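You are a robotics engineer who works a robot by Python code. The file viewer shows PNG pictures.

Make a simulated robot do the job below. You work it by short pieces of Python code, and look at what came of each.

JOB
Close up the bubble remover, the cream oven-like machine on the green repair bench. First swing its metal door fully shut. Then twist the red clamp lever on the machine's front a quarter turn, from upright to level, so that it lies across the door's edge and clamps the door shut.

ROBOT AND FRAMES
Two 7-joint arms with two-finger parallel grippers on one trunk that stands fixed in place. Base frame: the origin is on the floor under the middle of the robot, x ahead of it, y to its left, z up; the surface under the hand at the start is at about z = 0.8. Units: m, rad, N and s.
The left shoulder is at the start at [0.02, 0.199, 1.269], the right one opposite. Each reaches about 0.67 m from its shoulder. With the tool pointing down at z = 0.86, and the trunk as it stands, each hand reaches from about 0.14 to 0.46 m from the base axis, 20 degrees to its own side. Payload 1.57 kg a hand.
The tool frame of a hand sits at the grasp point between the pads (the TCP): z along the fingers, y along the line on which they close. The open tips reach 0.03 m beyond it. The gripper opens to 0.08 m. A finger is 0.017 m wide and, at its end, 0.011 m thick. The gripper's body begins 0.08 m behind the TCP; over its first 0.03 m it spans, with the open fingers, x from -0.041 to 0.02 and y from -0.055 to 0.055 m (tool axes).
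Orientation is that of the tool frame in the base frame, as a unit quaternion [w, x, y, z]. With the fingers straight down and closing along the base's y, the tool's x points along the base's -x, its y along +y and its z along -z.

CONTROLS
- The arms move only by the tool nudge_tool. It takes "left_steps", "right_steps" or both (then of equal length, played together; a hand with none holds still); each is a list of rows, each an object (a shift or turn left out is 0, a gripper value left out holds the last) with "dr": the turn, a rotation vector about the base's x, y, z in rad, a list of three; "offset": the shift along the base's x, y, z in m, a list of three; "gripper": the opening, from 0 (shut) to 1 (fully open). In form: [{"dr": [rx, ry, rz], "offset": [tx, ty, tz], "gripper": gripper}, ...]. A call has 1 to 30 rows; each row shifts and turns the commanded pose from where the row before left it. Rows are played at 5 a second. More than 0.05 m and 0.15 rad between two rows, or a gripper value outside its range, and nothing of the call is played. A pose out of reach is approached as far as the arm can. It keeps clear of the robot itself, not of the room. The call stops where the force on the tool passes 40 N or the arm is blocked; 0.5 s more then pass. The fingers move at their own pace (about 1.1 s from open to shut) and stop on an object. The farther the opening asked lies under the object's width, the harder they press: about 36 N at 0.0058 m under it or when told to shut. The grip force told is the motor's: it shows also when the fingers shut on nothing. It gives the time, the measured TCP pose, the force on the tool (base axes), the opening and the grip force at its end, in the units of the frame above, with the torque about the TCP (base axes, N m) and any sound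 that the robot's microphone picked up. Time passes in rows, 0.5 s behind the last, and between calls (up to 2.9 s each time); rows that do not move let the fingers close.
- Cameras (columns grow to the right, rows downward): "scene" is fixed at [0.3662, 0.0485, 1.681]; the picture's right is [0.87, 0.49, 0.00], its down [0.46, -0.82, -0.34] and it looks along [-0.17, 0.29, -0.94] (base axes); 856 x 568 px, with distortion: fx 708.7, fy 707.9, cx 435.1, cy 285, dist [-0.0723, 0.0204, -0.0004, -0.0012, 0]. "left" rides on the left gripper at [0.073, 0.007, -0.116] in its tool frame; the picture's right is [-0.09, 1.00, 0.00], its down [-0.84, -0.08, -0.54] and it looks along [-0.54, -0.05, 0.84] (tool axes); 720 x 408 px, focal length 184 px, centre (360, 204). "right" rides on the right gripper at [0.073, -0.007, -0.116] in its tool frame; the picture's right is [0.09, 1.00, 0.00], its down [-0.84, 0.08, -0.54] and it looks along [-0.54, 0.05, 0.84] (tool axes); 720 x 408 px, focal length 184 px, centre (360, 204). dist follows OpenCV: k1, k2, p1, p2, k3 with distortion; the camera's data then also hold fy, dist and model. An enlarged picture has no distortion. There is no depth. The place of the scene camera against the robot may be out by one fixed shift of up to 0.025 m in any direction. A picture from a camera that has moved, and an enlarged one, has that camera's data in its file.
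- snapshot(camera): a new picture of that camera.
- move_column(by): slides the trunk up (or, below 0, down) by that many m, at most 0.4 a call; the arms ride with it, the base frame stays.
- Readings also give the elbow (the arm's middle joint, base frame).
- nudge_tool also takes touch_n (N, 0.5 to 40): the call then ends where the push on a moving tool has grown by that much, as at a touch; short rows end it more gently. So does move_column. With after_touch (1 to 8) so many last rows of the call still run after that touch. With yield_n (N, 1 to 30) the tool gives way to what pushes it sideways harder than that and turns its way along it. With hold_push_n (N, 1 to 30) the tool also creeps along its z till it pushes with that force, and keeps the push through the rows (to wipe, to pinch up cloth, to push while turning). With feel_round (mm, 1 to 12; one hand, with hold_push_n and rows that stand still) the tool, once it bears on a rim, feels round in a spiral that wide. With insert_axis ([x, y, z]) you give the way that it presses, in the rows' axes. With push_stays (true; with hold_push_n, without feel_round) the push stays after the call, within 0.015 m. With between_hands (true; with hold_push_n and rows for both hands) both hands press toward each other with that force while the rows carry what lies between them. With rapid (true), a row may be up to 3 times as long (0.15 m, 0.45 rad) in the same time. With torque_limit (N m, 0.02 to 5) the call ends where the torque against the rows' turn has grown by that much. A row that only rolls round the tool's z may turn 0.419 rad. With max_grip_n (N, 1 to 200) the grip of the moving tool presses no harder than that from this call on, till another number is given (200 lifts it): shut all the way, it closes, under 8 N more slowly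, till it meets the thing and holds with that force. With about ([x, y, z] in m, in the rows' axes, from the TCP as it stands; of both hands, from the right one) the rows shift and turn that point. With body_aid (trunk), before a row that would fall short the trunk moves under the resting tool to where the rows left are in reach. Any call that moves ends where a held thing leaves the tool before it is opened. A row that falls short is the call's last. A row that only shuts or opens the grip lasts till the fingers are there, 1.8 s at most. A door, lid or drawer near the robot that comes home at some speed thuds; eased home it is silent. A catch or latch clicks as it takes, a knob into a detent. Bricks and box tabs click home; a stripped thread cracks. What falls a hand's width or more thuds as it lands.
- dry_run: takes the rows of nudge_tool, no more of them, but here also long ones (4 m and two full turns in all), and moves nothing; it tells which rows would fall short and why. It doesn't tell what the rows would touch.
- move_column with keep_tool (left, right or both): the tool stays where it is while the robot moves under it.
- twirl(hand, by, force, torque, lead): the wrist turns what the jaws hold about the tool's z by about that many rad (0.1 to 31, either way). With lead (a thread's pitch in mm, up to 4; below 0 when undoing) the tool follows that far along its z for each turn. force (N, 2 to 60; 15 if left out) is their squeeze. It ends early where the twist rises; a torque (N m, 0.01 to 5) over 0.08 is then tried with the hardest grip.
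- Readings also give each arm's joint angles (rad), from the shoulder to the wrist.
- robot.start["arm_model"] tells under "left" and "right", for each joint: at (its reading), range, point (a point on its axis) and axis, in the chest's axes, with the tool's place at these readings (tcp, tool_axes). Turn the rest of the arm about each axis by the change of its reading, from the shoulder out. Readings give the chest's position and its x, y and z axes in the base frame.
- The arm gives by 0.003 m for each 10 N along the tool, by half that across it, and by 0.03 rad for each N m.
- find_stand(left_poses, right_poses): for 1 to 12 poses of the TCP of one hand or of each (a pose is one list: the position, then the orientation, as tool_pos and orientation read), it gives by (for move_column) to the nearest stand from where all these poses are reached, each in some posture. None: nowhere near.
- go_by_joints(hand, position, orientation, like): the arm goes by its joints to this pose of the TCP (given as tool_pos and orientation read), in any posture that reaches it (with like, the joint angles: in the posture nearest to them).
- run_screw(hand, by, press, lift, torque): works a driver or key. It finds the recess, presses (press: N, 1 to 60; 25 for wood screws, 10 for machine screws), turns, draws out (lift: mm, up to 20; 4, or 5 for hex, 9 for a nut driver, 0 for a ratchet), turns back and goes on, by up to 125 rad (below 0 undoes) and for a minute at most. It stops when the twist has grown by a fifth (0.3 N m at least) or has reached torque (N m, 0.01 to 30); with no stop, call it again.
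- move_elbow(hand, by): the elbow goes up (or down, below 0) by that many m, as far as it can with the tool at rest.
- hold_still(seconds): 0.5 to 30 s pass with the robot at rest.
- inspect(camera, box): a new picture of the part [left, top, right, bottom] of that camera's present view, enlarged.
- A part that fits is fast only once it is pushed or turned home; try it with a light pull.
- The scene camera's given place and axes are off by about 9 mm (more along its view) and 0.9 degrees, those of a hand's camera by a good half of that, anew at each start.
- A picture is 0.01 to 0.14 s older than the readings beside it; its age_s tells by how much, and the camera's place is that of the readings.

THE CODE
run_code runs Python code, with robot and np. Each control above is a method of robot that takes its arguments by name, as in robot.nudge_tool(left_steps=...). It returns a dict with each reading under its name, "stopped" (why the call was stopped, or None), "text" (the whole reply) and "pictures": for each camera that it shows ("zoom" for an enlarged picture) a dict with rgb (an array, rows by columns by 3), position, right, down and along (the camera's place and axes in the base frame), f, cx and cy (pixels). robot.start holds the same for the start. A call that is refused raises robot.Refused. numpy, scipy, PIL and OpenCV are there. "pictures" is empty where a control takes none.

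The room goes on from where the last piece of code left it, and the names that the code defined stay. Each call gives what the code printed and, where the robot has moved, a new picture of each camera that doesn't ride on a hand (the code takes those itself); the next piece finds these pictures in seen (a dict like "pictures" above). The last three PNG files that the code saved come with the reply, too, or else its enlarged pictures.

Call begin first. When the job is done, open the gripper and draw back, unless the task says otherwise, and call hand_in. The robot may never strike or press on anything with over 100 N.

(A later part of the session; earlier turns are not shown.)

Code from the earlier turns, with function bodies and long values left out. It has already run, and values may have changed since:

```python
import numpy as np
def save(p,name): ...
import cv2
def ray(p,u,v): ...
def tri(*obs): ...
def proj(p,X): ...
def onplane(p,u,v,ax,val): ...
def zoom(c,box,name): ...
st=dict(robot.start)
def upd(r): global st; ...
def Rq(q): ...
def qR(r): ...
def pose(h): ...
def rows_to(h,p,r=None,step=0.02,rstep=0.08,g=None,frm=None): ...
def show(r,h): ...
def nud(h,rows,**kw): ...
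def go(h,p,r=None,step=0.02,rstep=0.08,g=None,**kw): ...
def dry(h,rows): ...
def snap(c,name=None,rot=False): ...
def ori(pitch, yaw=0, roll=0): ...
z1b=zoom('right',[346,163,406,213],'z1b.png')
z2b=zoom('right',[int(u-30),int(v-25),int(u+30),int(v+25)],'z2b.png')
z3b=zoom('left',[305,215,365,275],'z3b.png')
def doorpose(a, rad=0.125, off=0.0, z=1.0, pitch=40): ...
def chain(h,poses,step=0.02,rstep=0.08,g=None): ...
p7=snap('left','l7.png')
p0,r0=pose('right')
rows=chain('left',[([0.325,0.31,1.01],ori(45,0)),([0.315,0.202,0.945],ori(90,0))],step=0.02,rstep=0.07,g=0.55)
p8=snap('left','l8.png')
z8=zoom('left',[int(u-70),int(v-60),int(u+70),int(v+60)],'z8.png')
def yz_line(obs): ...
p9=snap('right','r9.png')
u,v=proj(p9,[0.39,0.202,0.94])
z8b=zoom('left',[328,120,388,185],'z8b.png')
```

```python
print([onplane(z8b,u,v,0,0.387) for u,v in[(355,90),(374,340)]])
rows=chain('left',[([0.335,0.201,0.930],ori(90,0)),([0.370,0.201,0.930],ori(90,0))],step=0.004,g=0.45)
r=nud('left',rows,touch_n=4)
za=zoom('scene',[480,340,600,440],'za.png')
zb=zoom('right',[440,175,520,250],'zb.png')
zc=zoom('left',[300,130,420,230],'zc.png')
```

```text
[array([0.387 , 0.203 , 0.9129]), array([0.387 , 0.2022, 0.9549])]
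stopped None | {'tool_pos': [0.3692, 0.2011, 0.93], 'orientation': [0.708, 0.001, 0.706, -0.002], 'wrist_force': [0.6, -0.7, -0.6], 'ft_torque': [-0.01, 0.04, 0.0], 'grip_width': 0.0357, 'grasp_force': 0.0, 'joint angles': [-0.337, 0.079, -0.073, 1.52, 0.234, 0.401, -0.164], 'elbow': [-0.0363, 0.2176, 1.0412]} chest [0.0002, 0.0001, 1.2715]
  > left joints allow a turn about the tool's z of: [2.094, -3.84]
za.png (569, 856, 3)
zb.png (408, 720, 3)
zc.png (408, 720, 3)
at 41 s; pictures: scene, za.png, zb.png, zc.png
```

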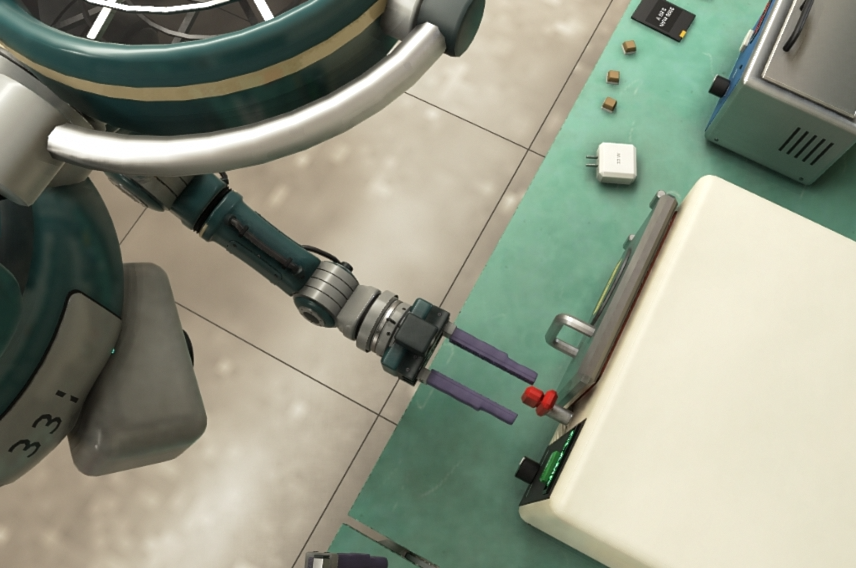

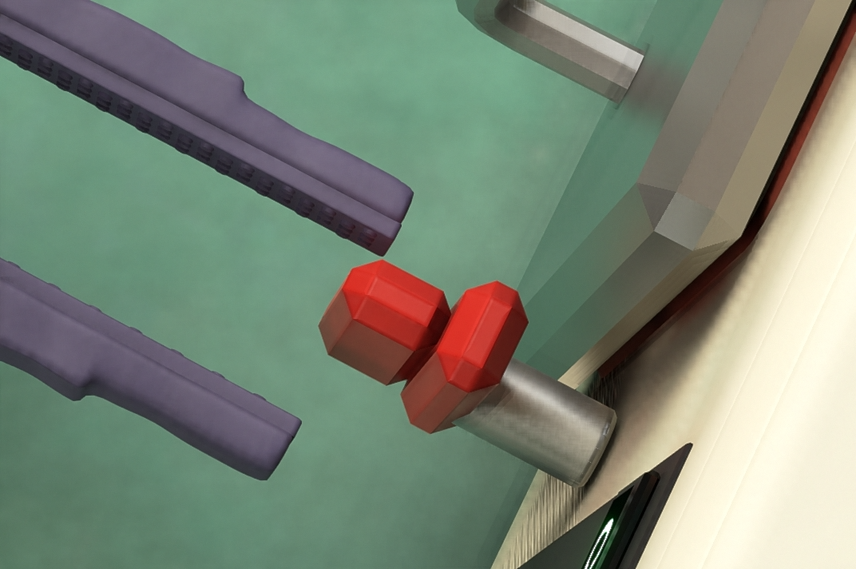

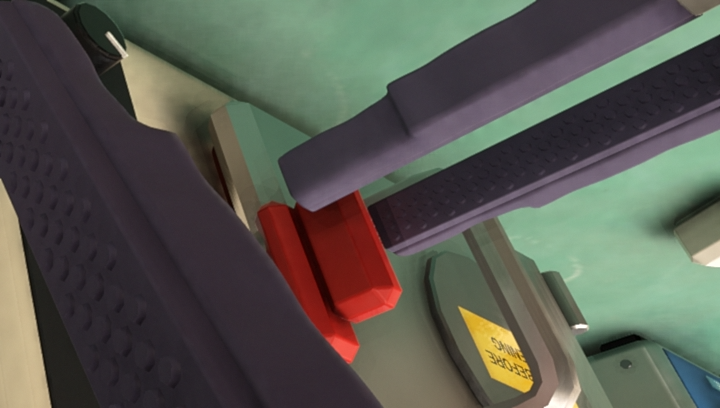

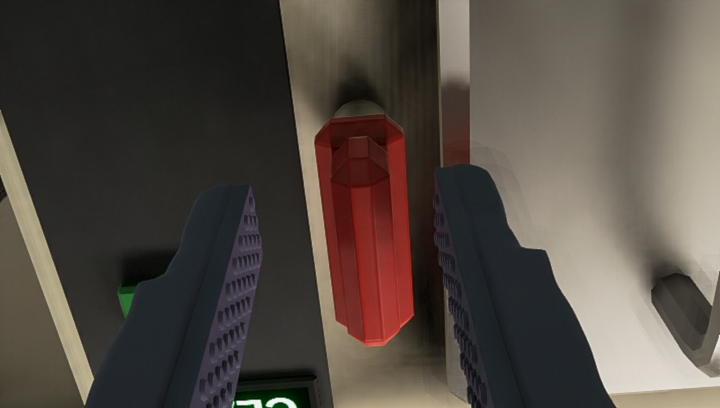

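```python
print(tri((z8b,355,121),(zc,361,185)),tri((z8b,374,340),(zc,374,341)))
r=go('left',[0.3795,0.204,0.930],ori(90,0),step=0.0015,touch_n=4)
za=zoom('scene',[480,340,600,440],'za.png')
zb=zoom('right',[440,175,520,250],'zb.png')
zc2=zoom('left',[300,130,420,230],'zc.png')
```

```text
(array([0.3949, 0.2023, 0.9194]), [0.0, 0.0]) (array([0.3927, 0.202 , 0.9574]), [0.0, 0.0])
stopped None | {'tool_pos': [0.3808, 0.2047, 0.9296], 'orientation': [0.709, -0.001, 0.705, -0.001], 'wrist_force': [-0.6, 0.2, -1.1], 'ft_torque': [-0.02, 0.01, -0.01], 'grip_width': 0.0357, 'grasp_force': 0.2, 'joint angles': [-0.297, 0.079, -0.066, 1.487, 0.236, 0.393, -0.162], 'elbow': [-0.0226, 0.2171, 1.0356]} chest [0.0002, 0.0001, 1.2715]
  > left joints allow a turn about the tool's z of: [2.269, -3.84]
za.png (569, 856, 3)
zb.png (408, 720, 3)
zc.png (408, 720, 3)
at 43 s; pictures: scene, za.png, zb.png, zc.png
```

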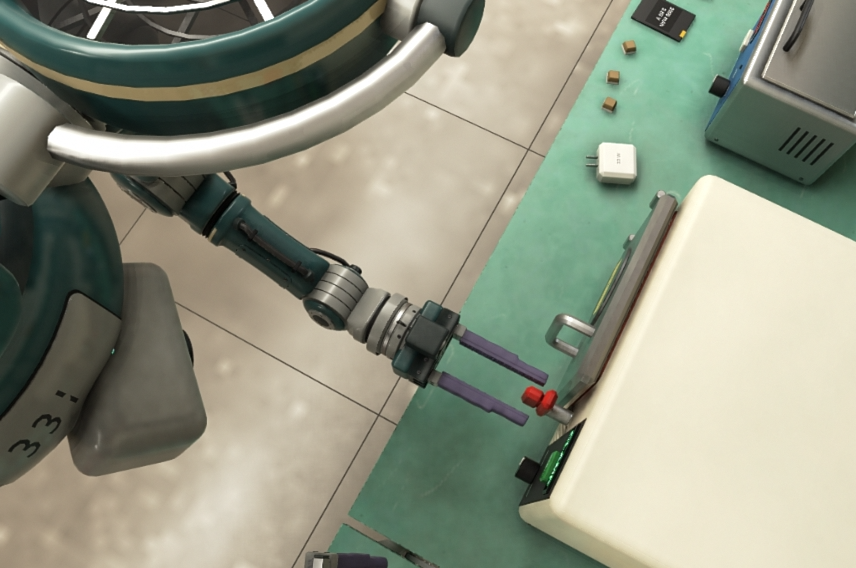

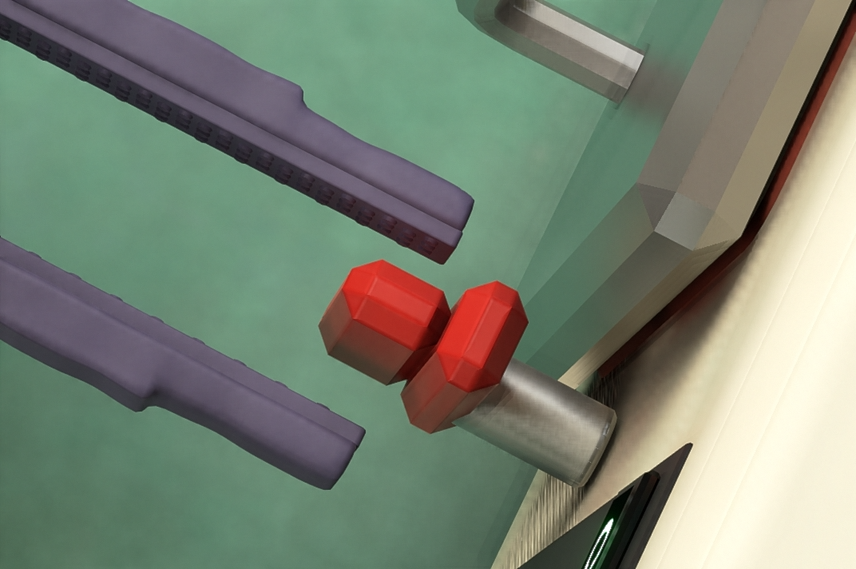

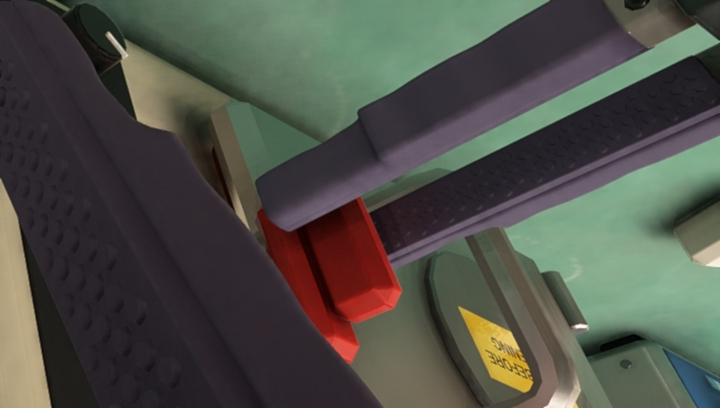

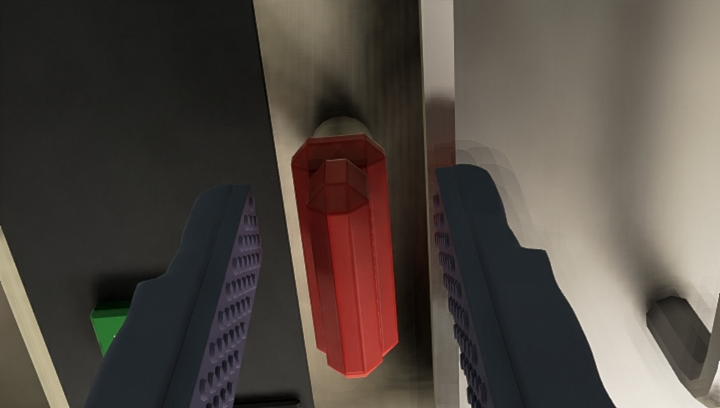

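```python
r=nud('left',[{'offset':[-0.0005,-0.0005,0]},{}])
r=nud('left',[{'gripper':0.0}]+[{}]*4,max_grip_n=25)
za=zoom('scene',[480,340,600,440],'za.png')
zc2=zoom('left',[300,130,420,230],'zc.png')
```

```text
stopped None | {'tool_pos': [0.3795, 0.2047, 0.9286], 'orientation': [0.708, -0.002, 0.706, 0.001], 'wrist_force': [-0.8, -0.3, -0.4], 'ft_torque': [0.01, -0.05, 0.02], 'grip_width': 0.0357, 'grasp_force': 0.0, 'joint angles': [-0.297, 0.075, -0.066, 1.489, 0.236, 0.394, -0.164], 'elbow': [-0.0263, 0.2161, 1.0361]} chest [0.0002, 0.0001, 1.2715]
  > left joints allow a turn about the tool's z of: [2.269, -3.84]
stopped None | {'tool_pos': [0.3795, 0.2051, 0.9287], 'orientation': [0.708, -0.002, 0.706, 0.001], 'wrist_force': [0.2, 0.4, 0.3], 'mean force': [0.05, -0.01, 0.0], 'ft_torque': [0.01, 0.01, 0.02], 'grip_width': 0.0119, 'grasp_force': 21.7, 'joint angles': [-0.297, 0.077, -0.066, 1.489, 0.236, 0.394, -0.164], 'elbow': [-0.0263, 0.2161, 1.0361]} chest [0.0002, 0.0001, 1.2715]
  > left joints allow a turn about the tool's z of: [2.269, -3.84]
za.png (569, 856, 3)
zc.png (408, 720, 3)
at 47 s; pictures: scene, za.png, zc.png
```

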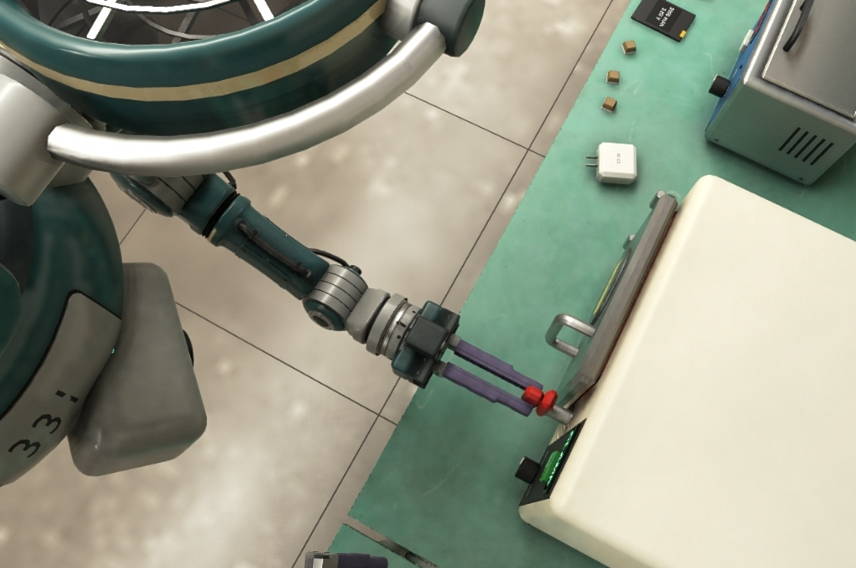

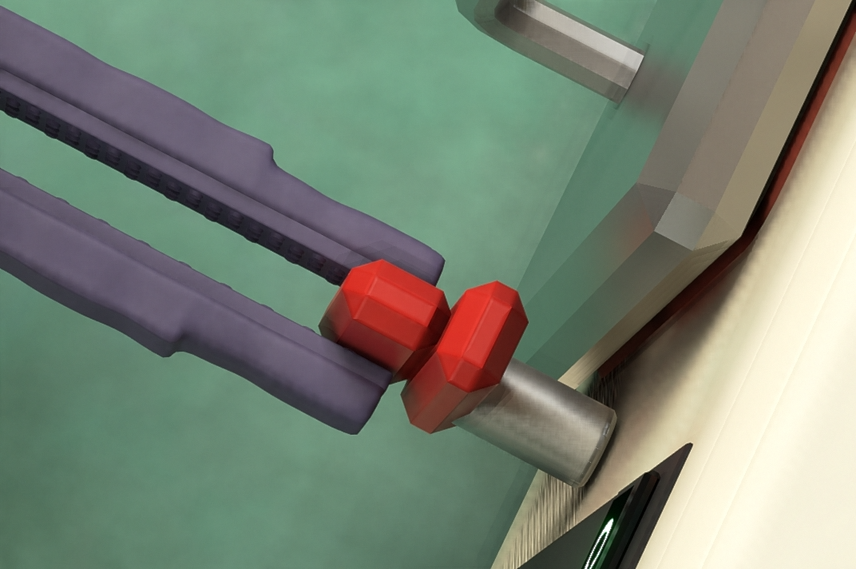

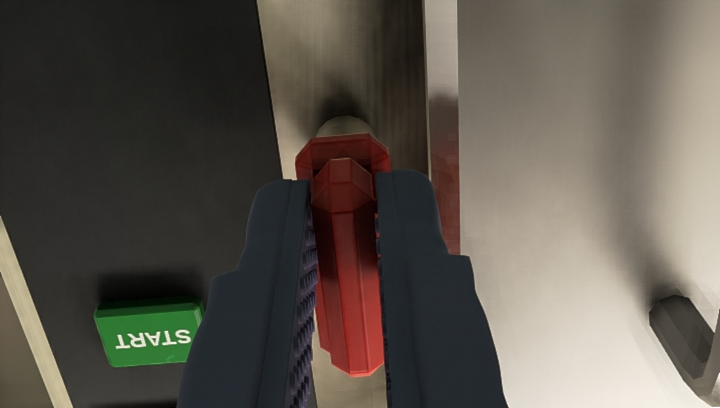

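```python
def roll():
    m=pose('left')[1].as_matrix();return np.degrees(np.arctan2(-m[2,1],m[1,1]))
def turn(deg,n,tl=0.5,off=(0,0,0)):
    r=nud('left',[{'dr':[-np.radians(deg)/n,0,0],'offset':(np.array(off)/n).tolist()}]*n+[{}]*3,torque_limit=tl);print('roll',roll());return r
r=turn(20,8)
za=zoom('scene',[480,340,600,440],'za.png')
zc2=zoom('left',[300,130,420,230],'zc.png')
```

```text
stopped None | {'tool_pos': [0.3795, 0.205, 0.9287], 'orientation': [0.698, -0.123, 0.695, -0.12], 'wrist_force': [-0.7, 2.8, -0.8], 'mean force': [-0.83, 2.28, 0.13], 'ft_torque': [0.05, -0.1, -0.01], 'grip_width': 0.0119, 'grasp_force': 22.3, 'joint angles': [-0.293, 0.113, -0.113, 1.489, 0.379, 0.405, 0.072], 'elbow': [-0.0244, 0.2227, 1.0344]} chest [0.0001, 0.0004, 1.2715]
  > left joints allow a turn about the tool's z of: [2.443, -3.491]
roll 19.79111155080868
za.png (569, 856, 3)
zc.png (408, 720, 3)
at 49 s; pictures: scene, za.png, zc.png
```

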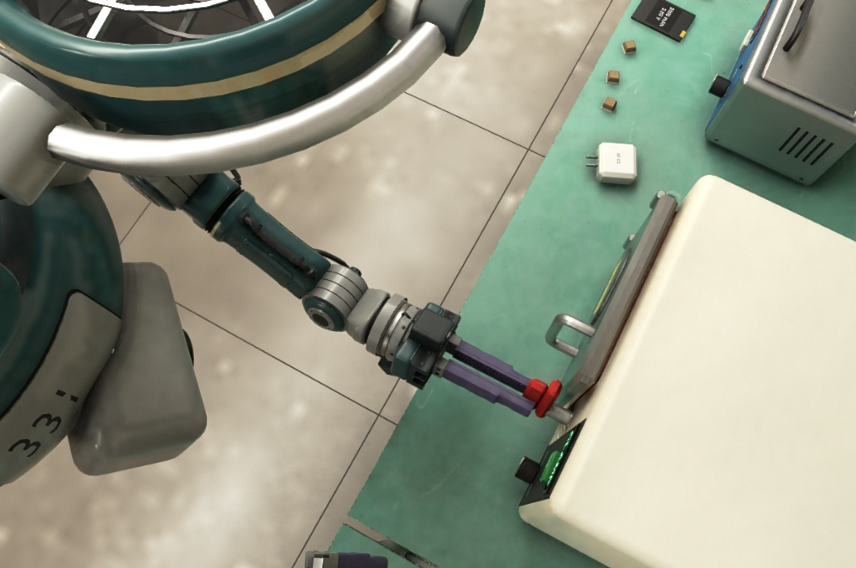

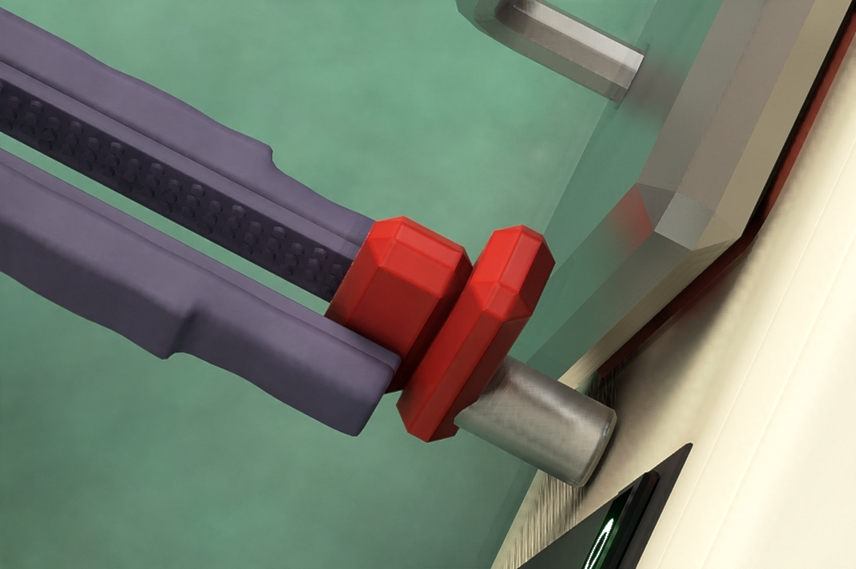

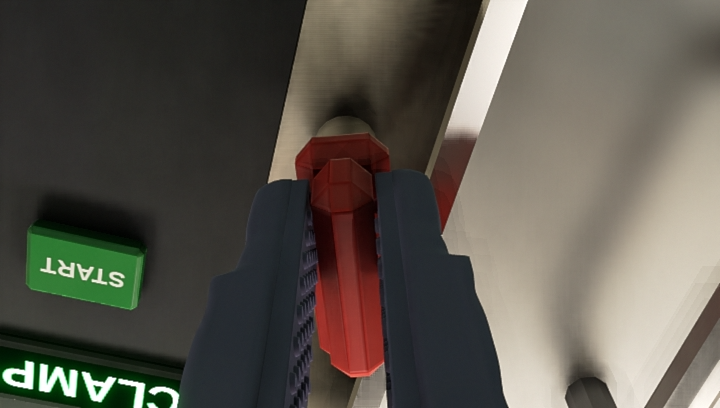

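```python
r=turn(25,10,off=(0,0.0007,-0.0002))
f=np.array(st['left_mean force'] if 'left_mean force' in r else st['left_wrist_force'])
if r['stopped'] is None and np.linalg.norm(f)<10:
    r=turn(25,10,off=(0,0.0002+f[1]*0.00012,-0.0004+f[2]*0.00012))
za=zoom('scene',[480,340,600,440],'za.png')
zc2=zoom('left',[300,130,420,230],'zc.png')
```

```text
stopped None | {'tool_pos': [0.3795, 0.2049, 0.9288], 'orientation': [0.655, -0.271, 0.653, -0.267], 'wrist_force': [1.0, -1.3, -0.2], 'mean force': [1.49, -1.99, -0.11], 'ft_torque': [-0.01, -0.09, 0.0], 'grip_width': 0.0119, 'grasp_force': 21.3, 'joint angles': [-0.288, 0.169, -0.176, 1.494, 0.557, 0.428, 0.377], 'elbow': [-0.021, 0.2336, 1.0349]} chest [0.0003, -0.0002, 1.2715]
  > left joints allow a turn about the tool's z of: [2.967, -2.967]
roll 44.71676732506841
stopped None | {'tool_pos': [0.3795, 0.2048, 0.929], 'orientation': [0.58, -0.406, 0.579, -0.404], 'wrist_force': [1.3, -2.6, 0.4], 'mean force': [1.09, -2.66, 0.23], 'ft_torque': [0.04, -0.09, 0.0], 'grip_width': 0.0119, 'grasp_force': 22.2, 'joint angles': [-0.276, 0.225, -0.243, 1.496, 0.723, 0.461, 0.7], 'elbow': [-0.0192, 0.2451, 1.04]} chest [0.0003, -0.0002, 1.2715]
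  > left joints allow a turn about the tool's z of: [3.491, -2.618]
roll 69.89785172127358
za.png (569, 856, 3)
zc.png (408, 720, 3)
at 54 s; pictures: scene, za.png, zc.png
```

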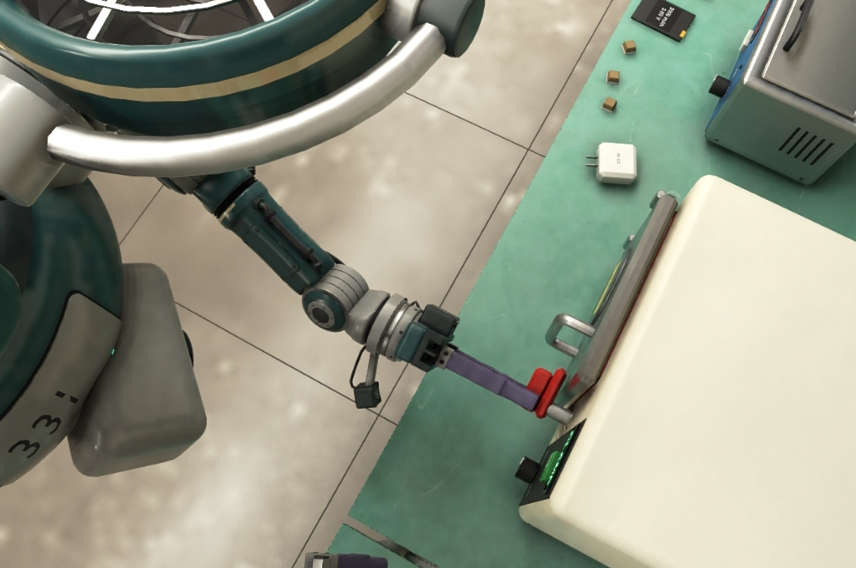

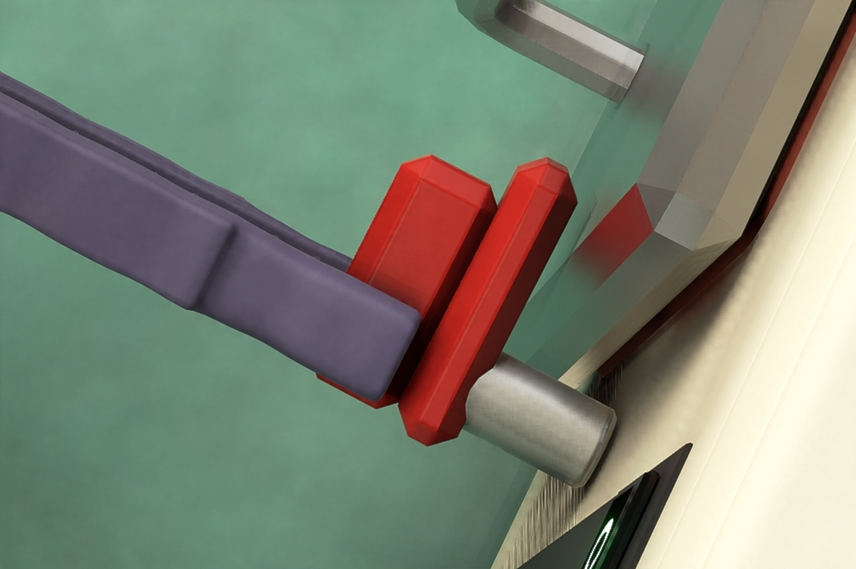

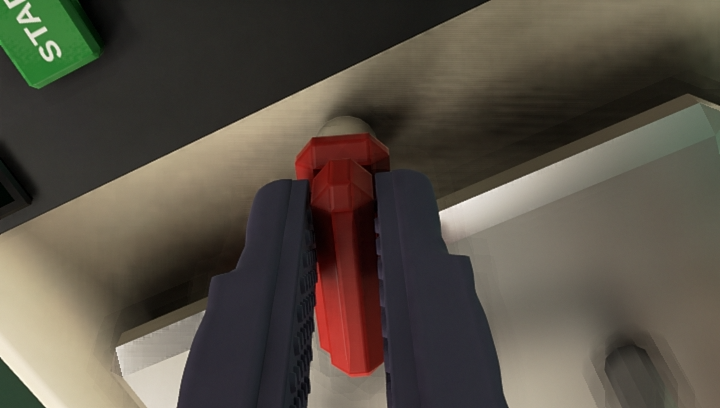

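```python
r=turn(20.3,14,tl=0.3,off=(0,-0.0003,0))
za=zoom('scene',[480,340,600,440],'za.png')
zc2=zoom('left',[300,130,420,230],'zc.png')
pp=snap('left','l.png')
```

```text
stopped None | {'tool_pos': [0.3795, 0.2048, 0.9291], 'orientation': [-0.5, 0.501, -0.499, 0.5], 'wrist_force': [-0.3, -3.3, -0.4], 'mean force': [-0.33, -2.84, 0.24], 'ft_torque': [0.16, -0.12, -0.01], 'grip_width': 0.0118, 'grasp_force': 21.4, 'joint angles': [-0.264, 0.271, -0.298, 1.499, 0.843, 0.492, 0.974], 'elbow': [-0.0184, 0.2558, 1.0373]} chest [0.0001, -0.0003, 1.2715]
  > left joints allow a turn about the tool's z of: [3.84, -2.269]
roll 90.11459140623779
za.png (569, 856, 3)
zc.png (408, 720, 3)
at 58 s; pictures: scene, za.png, zc.png, l.png
```

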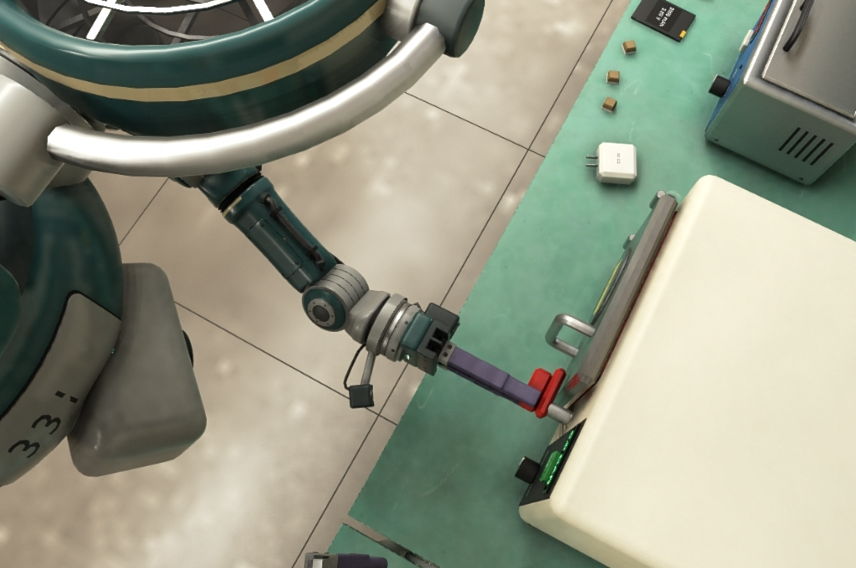

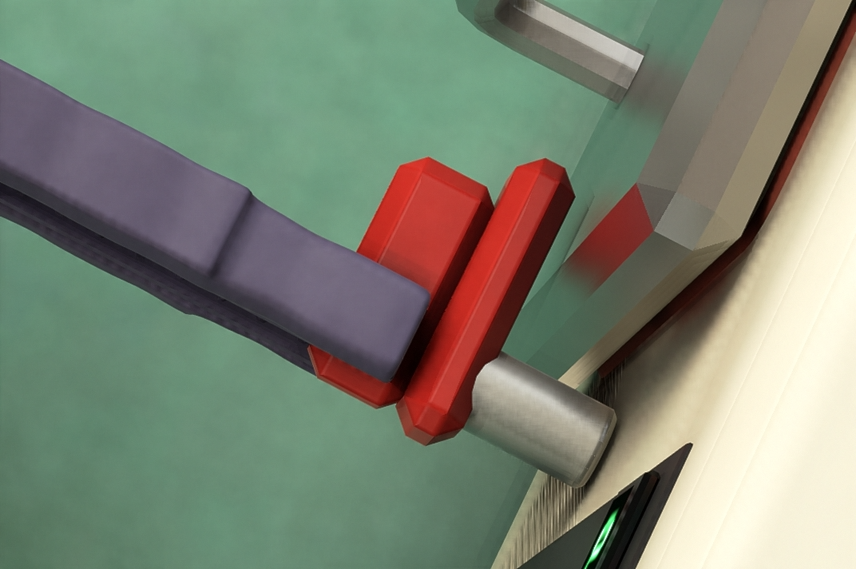

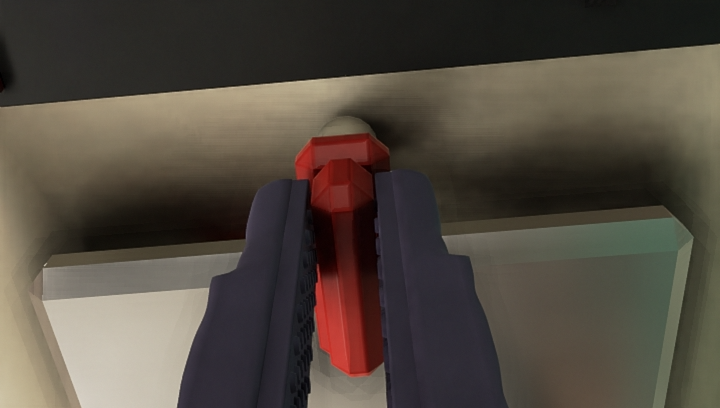

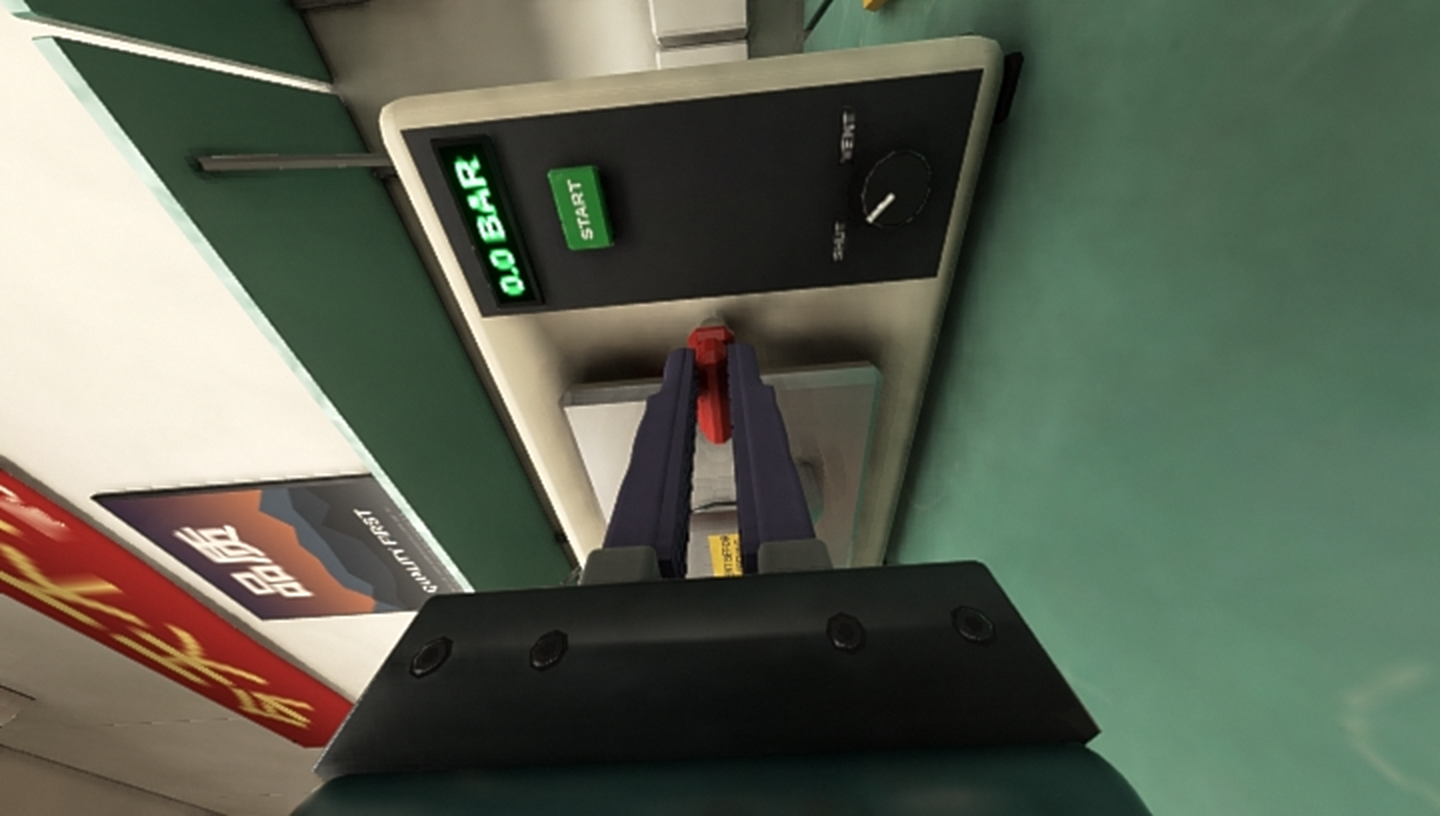

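```python
r=nud('left',[{'gripper':0.5},{},{}])
r=nud('left',[{'offset':[-0.005,0,0]}]*6+[{'offset':[-0.01,0,0]}]*4,touch_n=5)
rows=rows_to('left',[0.28,0.22,0.99],ori(75,0,0),step=0.015,rstep=0.1,g=1.0)
dry('left',rows)
pq=snap('left','l.png')
```

```text
stopped None | {'tool_pos': [0.3805, 0.2066, 0.9307], 'orientation': [-0.5, 0.501, -0.499, 0.5], 'wrist_force': [-1.0, 0.6, 0.3], 'mean force': [0.04, -1.04, -0.12], 'ft_torque': [0.01, 0.0, -0.01], 'grip_width': 0.0398, 'grasp_force': 0.1, 'joint angles': [-0.262, 0.272, -0.298, 1.497, 0.843, 0.494, 0.977], 'elbow': [-0.0158, 0.2571, 1.0412]} chest [0.0002, 0.0001, 1.2715]
  > left joints allow a turn about the tool's z of: [3.84, -2.269]
stopped None | {'tool_pos': [0.3107, 0.2057, 0.9299], 'orientation': [-0.5, 0.502, -0.499, 0.499], 'wrist_force': [0.2, -0.4, 0.2], 'ft_torque': [-0.02, -0.02, -0.03], 'grip_width': 0.0398, 'grasp_force': 0.1, 'joint angles': [-0.51, 0.323, -0.312, 1.649, 0.81, 0.614, 0.99], 'elbow': [-0.0688, 0.2676, 1.0571]} chest [0.0001, 0.0001, 1.2715]
  > left joints allow a turn about the tool's z of: [3.491, -2.269]
every row is in reach
at 63 s; pictures: scene, l.png
```

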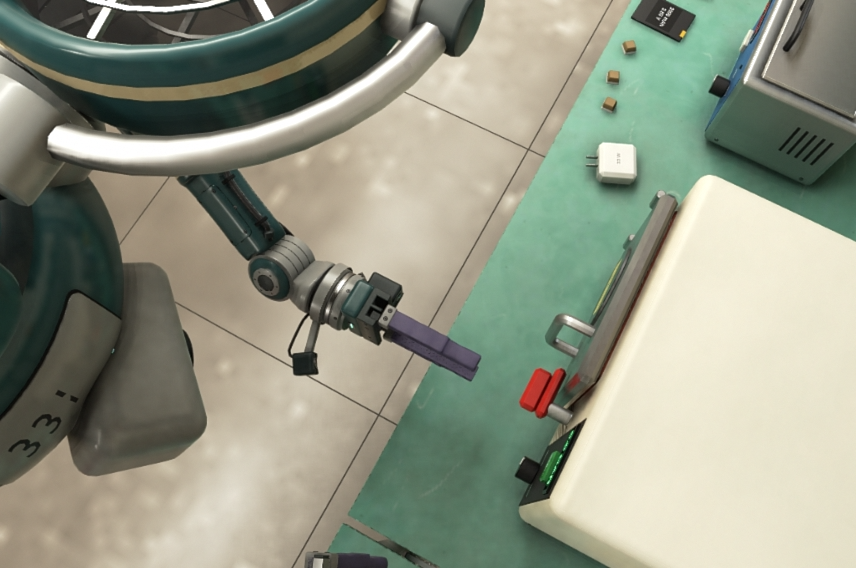

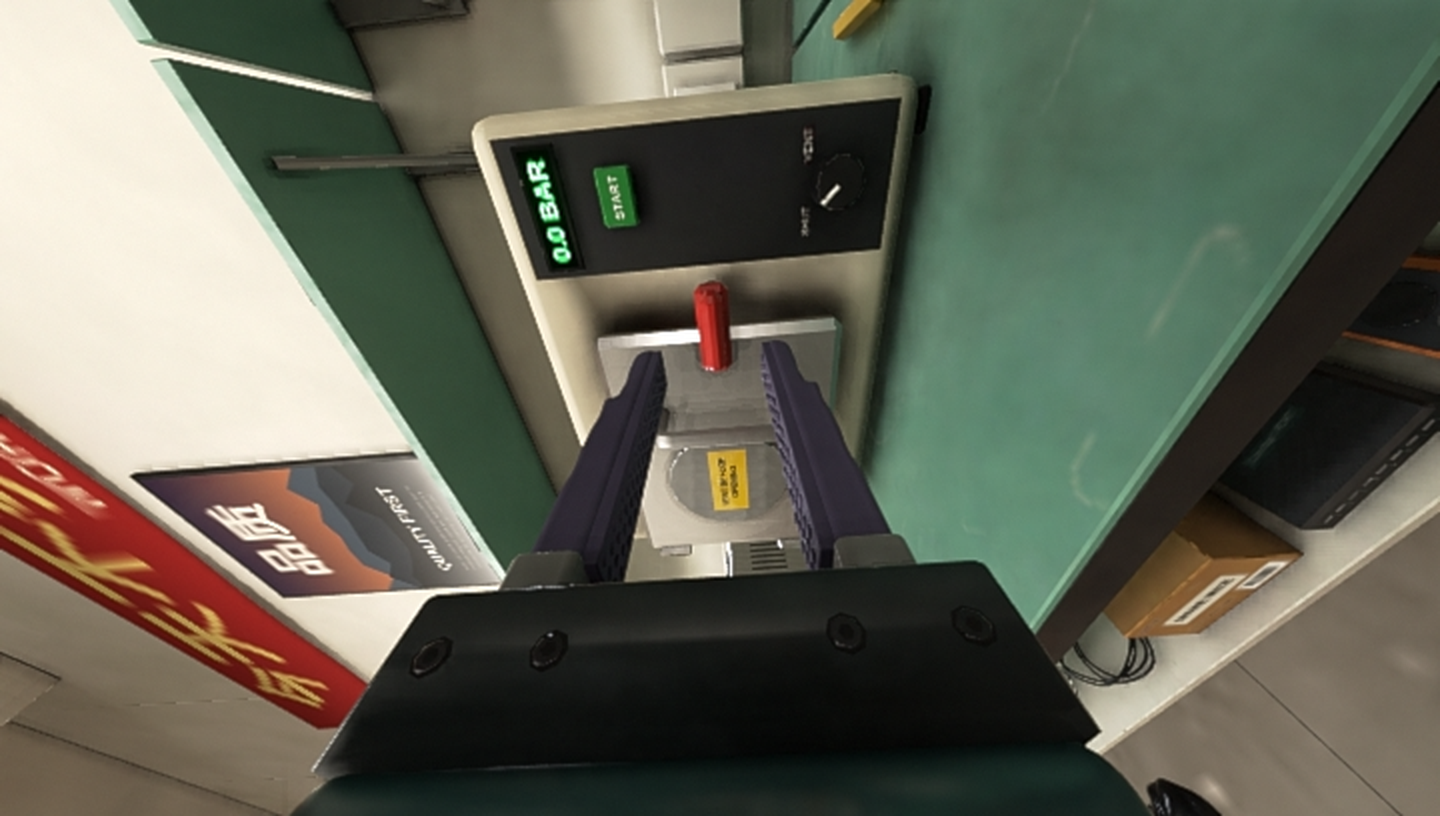

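```python
r=nud('left',rows_to('left',[0.265,0.22,0.99],ori(72,0,0),step=0.015,rstep=0.1,g=1.0))
r=upd(robot.hold_still(seconds=3))
pq=snap('left')
u,v=proj(pq,[0.40,0.215,0.93])
zf=zoom('left',[int(u-60),int(v-45),int(u+60),int(v+65)],'zf.png')
m=(zf['rgb'][...,0].astype(int)>1.9*zf['rgb'][...,1].astype(int))&(zf['rgb'][...,0]>70)
n,lab,stats,_=cv2.connectedComponentsWithStats(m.astype(np.uint8));k=1+np.argmax(stats[1:,4])
vs,us=np.nonzero(lab==k);X=np.array([onplane(zf,a,b,0,0.41) for a,b in zip(us[::5],vs[::5])])[:,1:]
w,V=np.linalg.eigh(np.cov(X.T));print('lever angle from level',np.degrees(np.arctan(V[1,1]/V[0,1])),X.min(0),X.max(0))
zs2=zoom('scene',[480,160,760,460],'zs2.png')
```

```text
stopped None | {'tool_pos': [0.2641, 0.2202, 0.9908], 'orientation': [0.586, 0.0, 0.81, 0.0], 'wrist_force': [-1.3, -0.6, -0.5], 'ft_torque': [0.0, 0.0, 0.04], 'grip_width': 0.0798, 'grasp_force': 0.1, 'joint angles': [-0.913, 0.049, 0.077, 2.381, 0.157, -0.22, -0.068], 'elbow': [-0.1525, 0.2167, 1.106]} chest [0.0002, 0.0001, 1.2715]
  > left joints allow a turn about the tool's z of: [4.712, -1.396]
zf.png (408, 720, 3)
lever angle from level 0.9802060999224136 [0.1867 0.9168] [0.244  0.9371]
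zs2.png (569, 856, 3)
at 69 s; pictures: scene, zf.png, zs2.png
```

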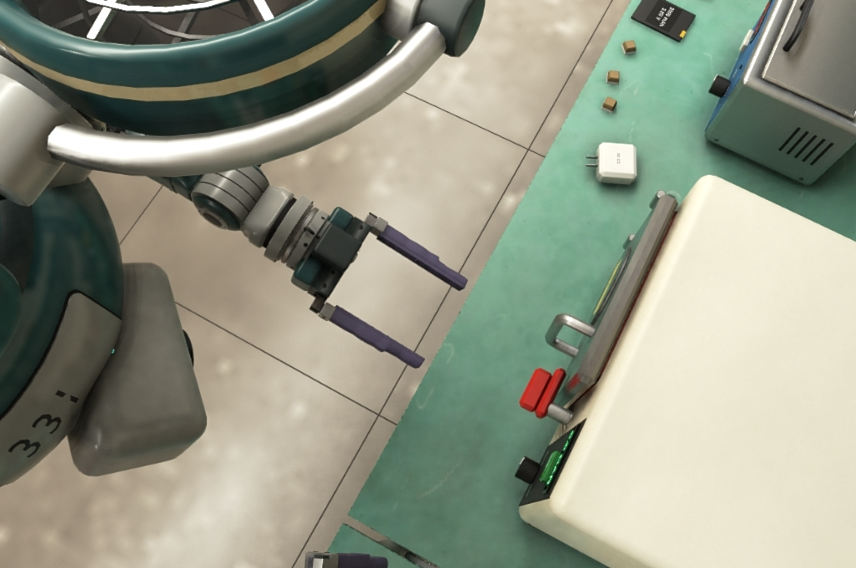

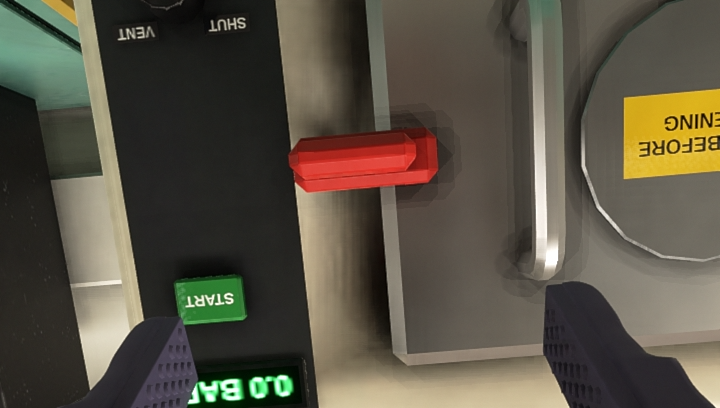

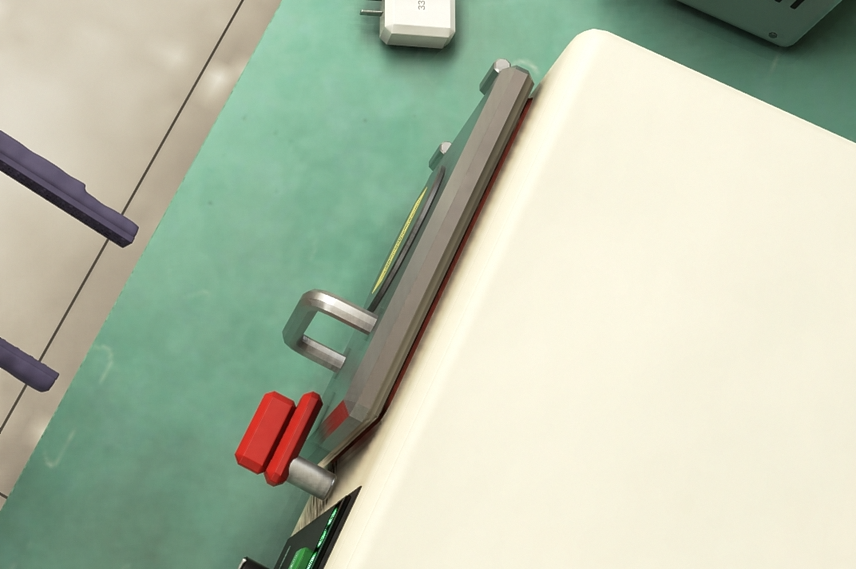

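Request:
hand_in()

```text
Handed in.
```

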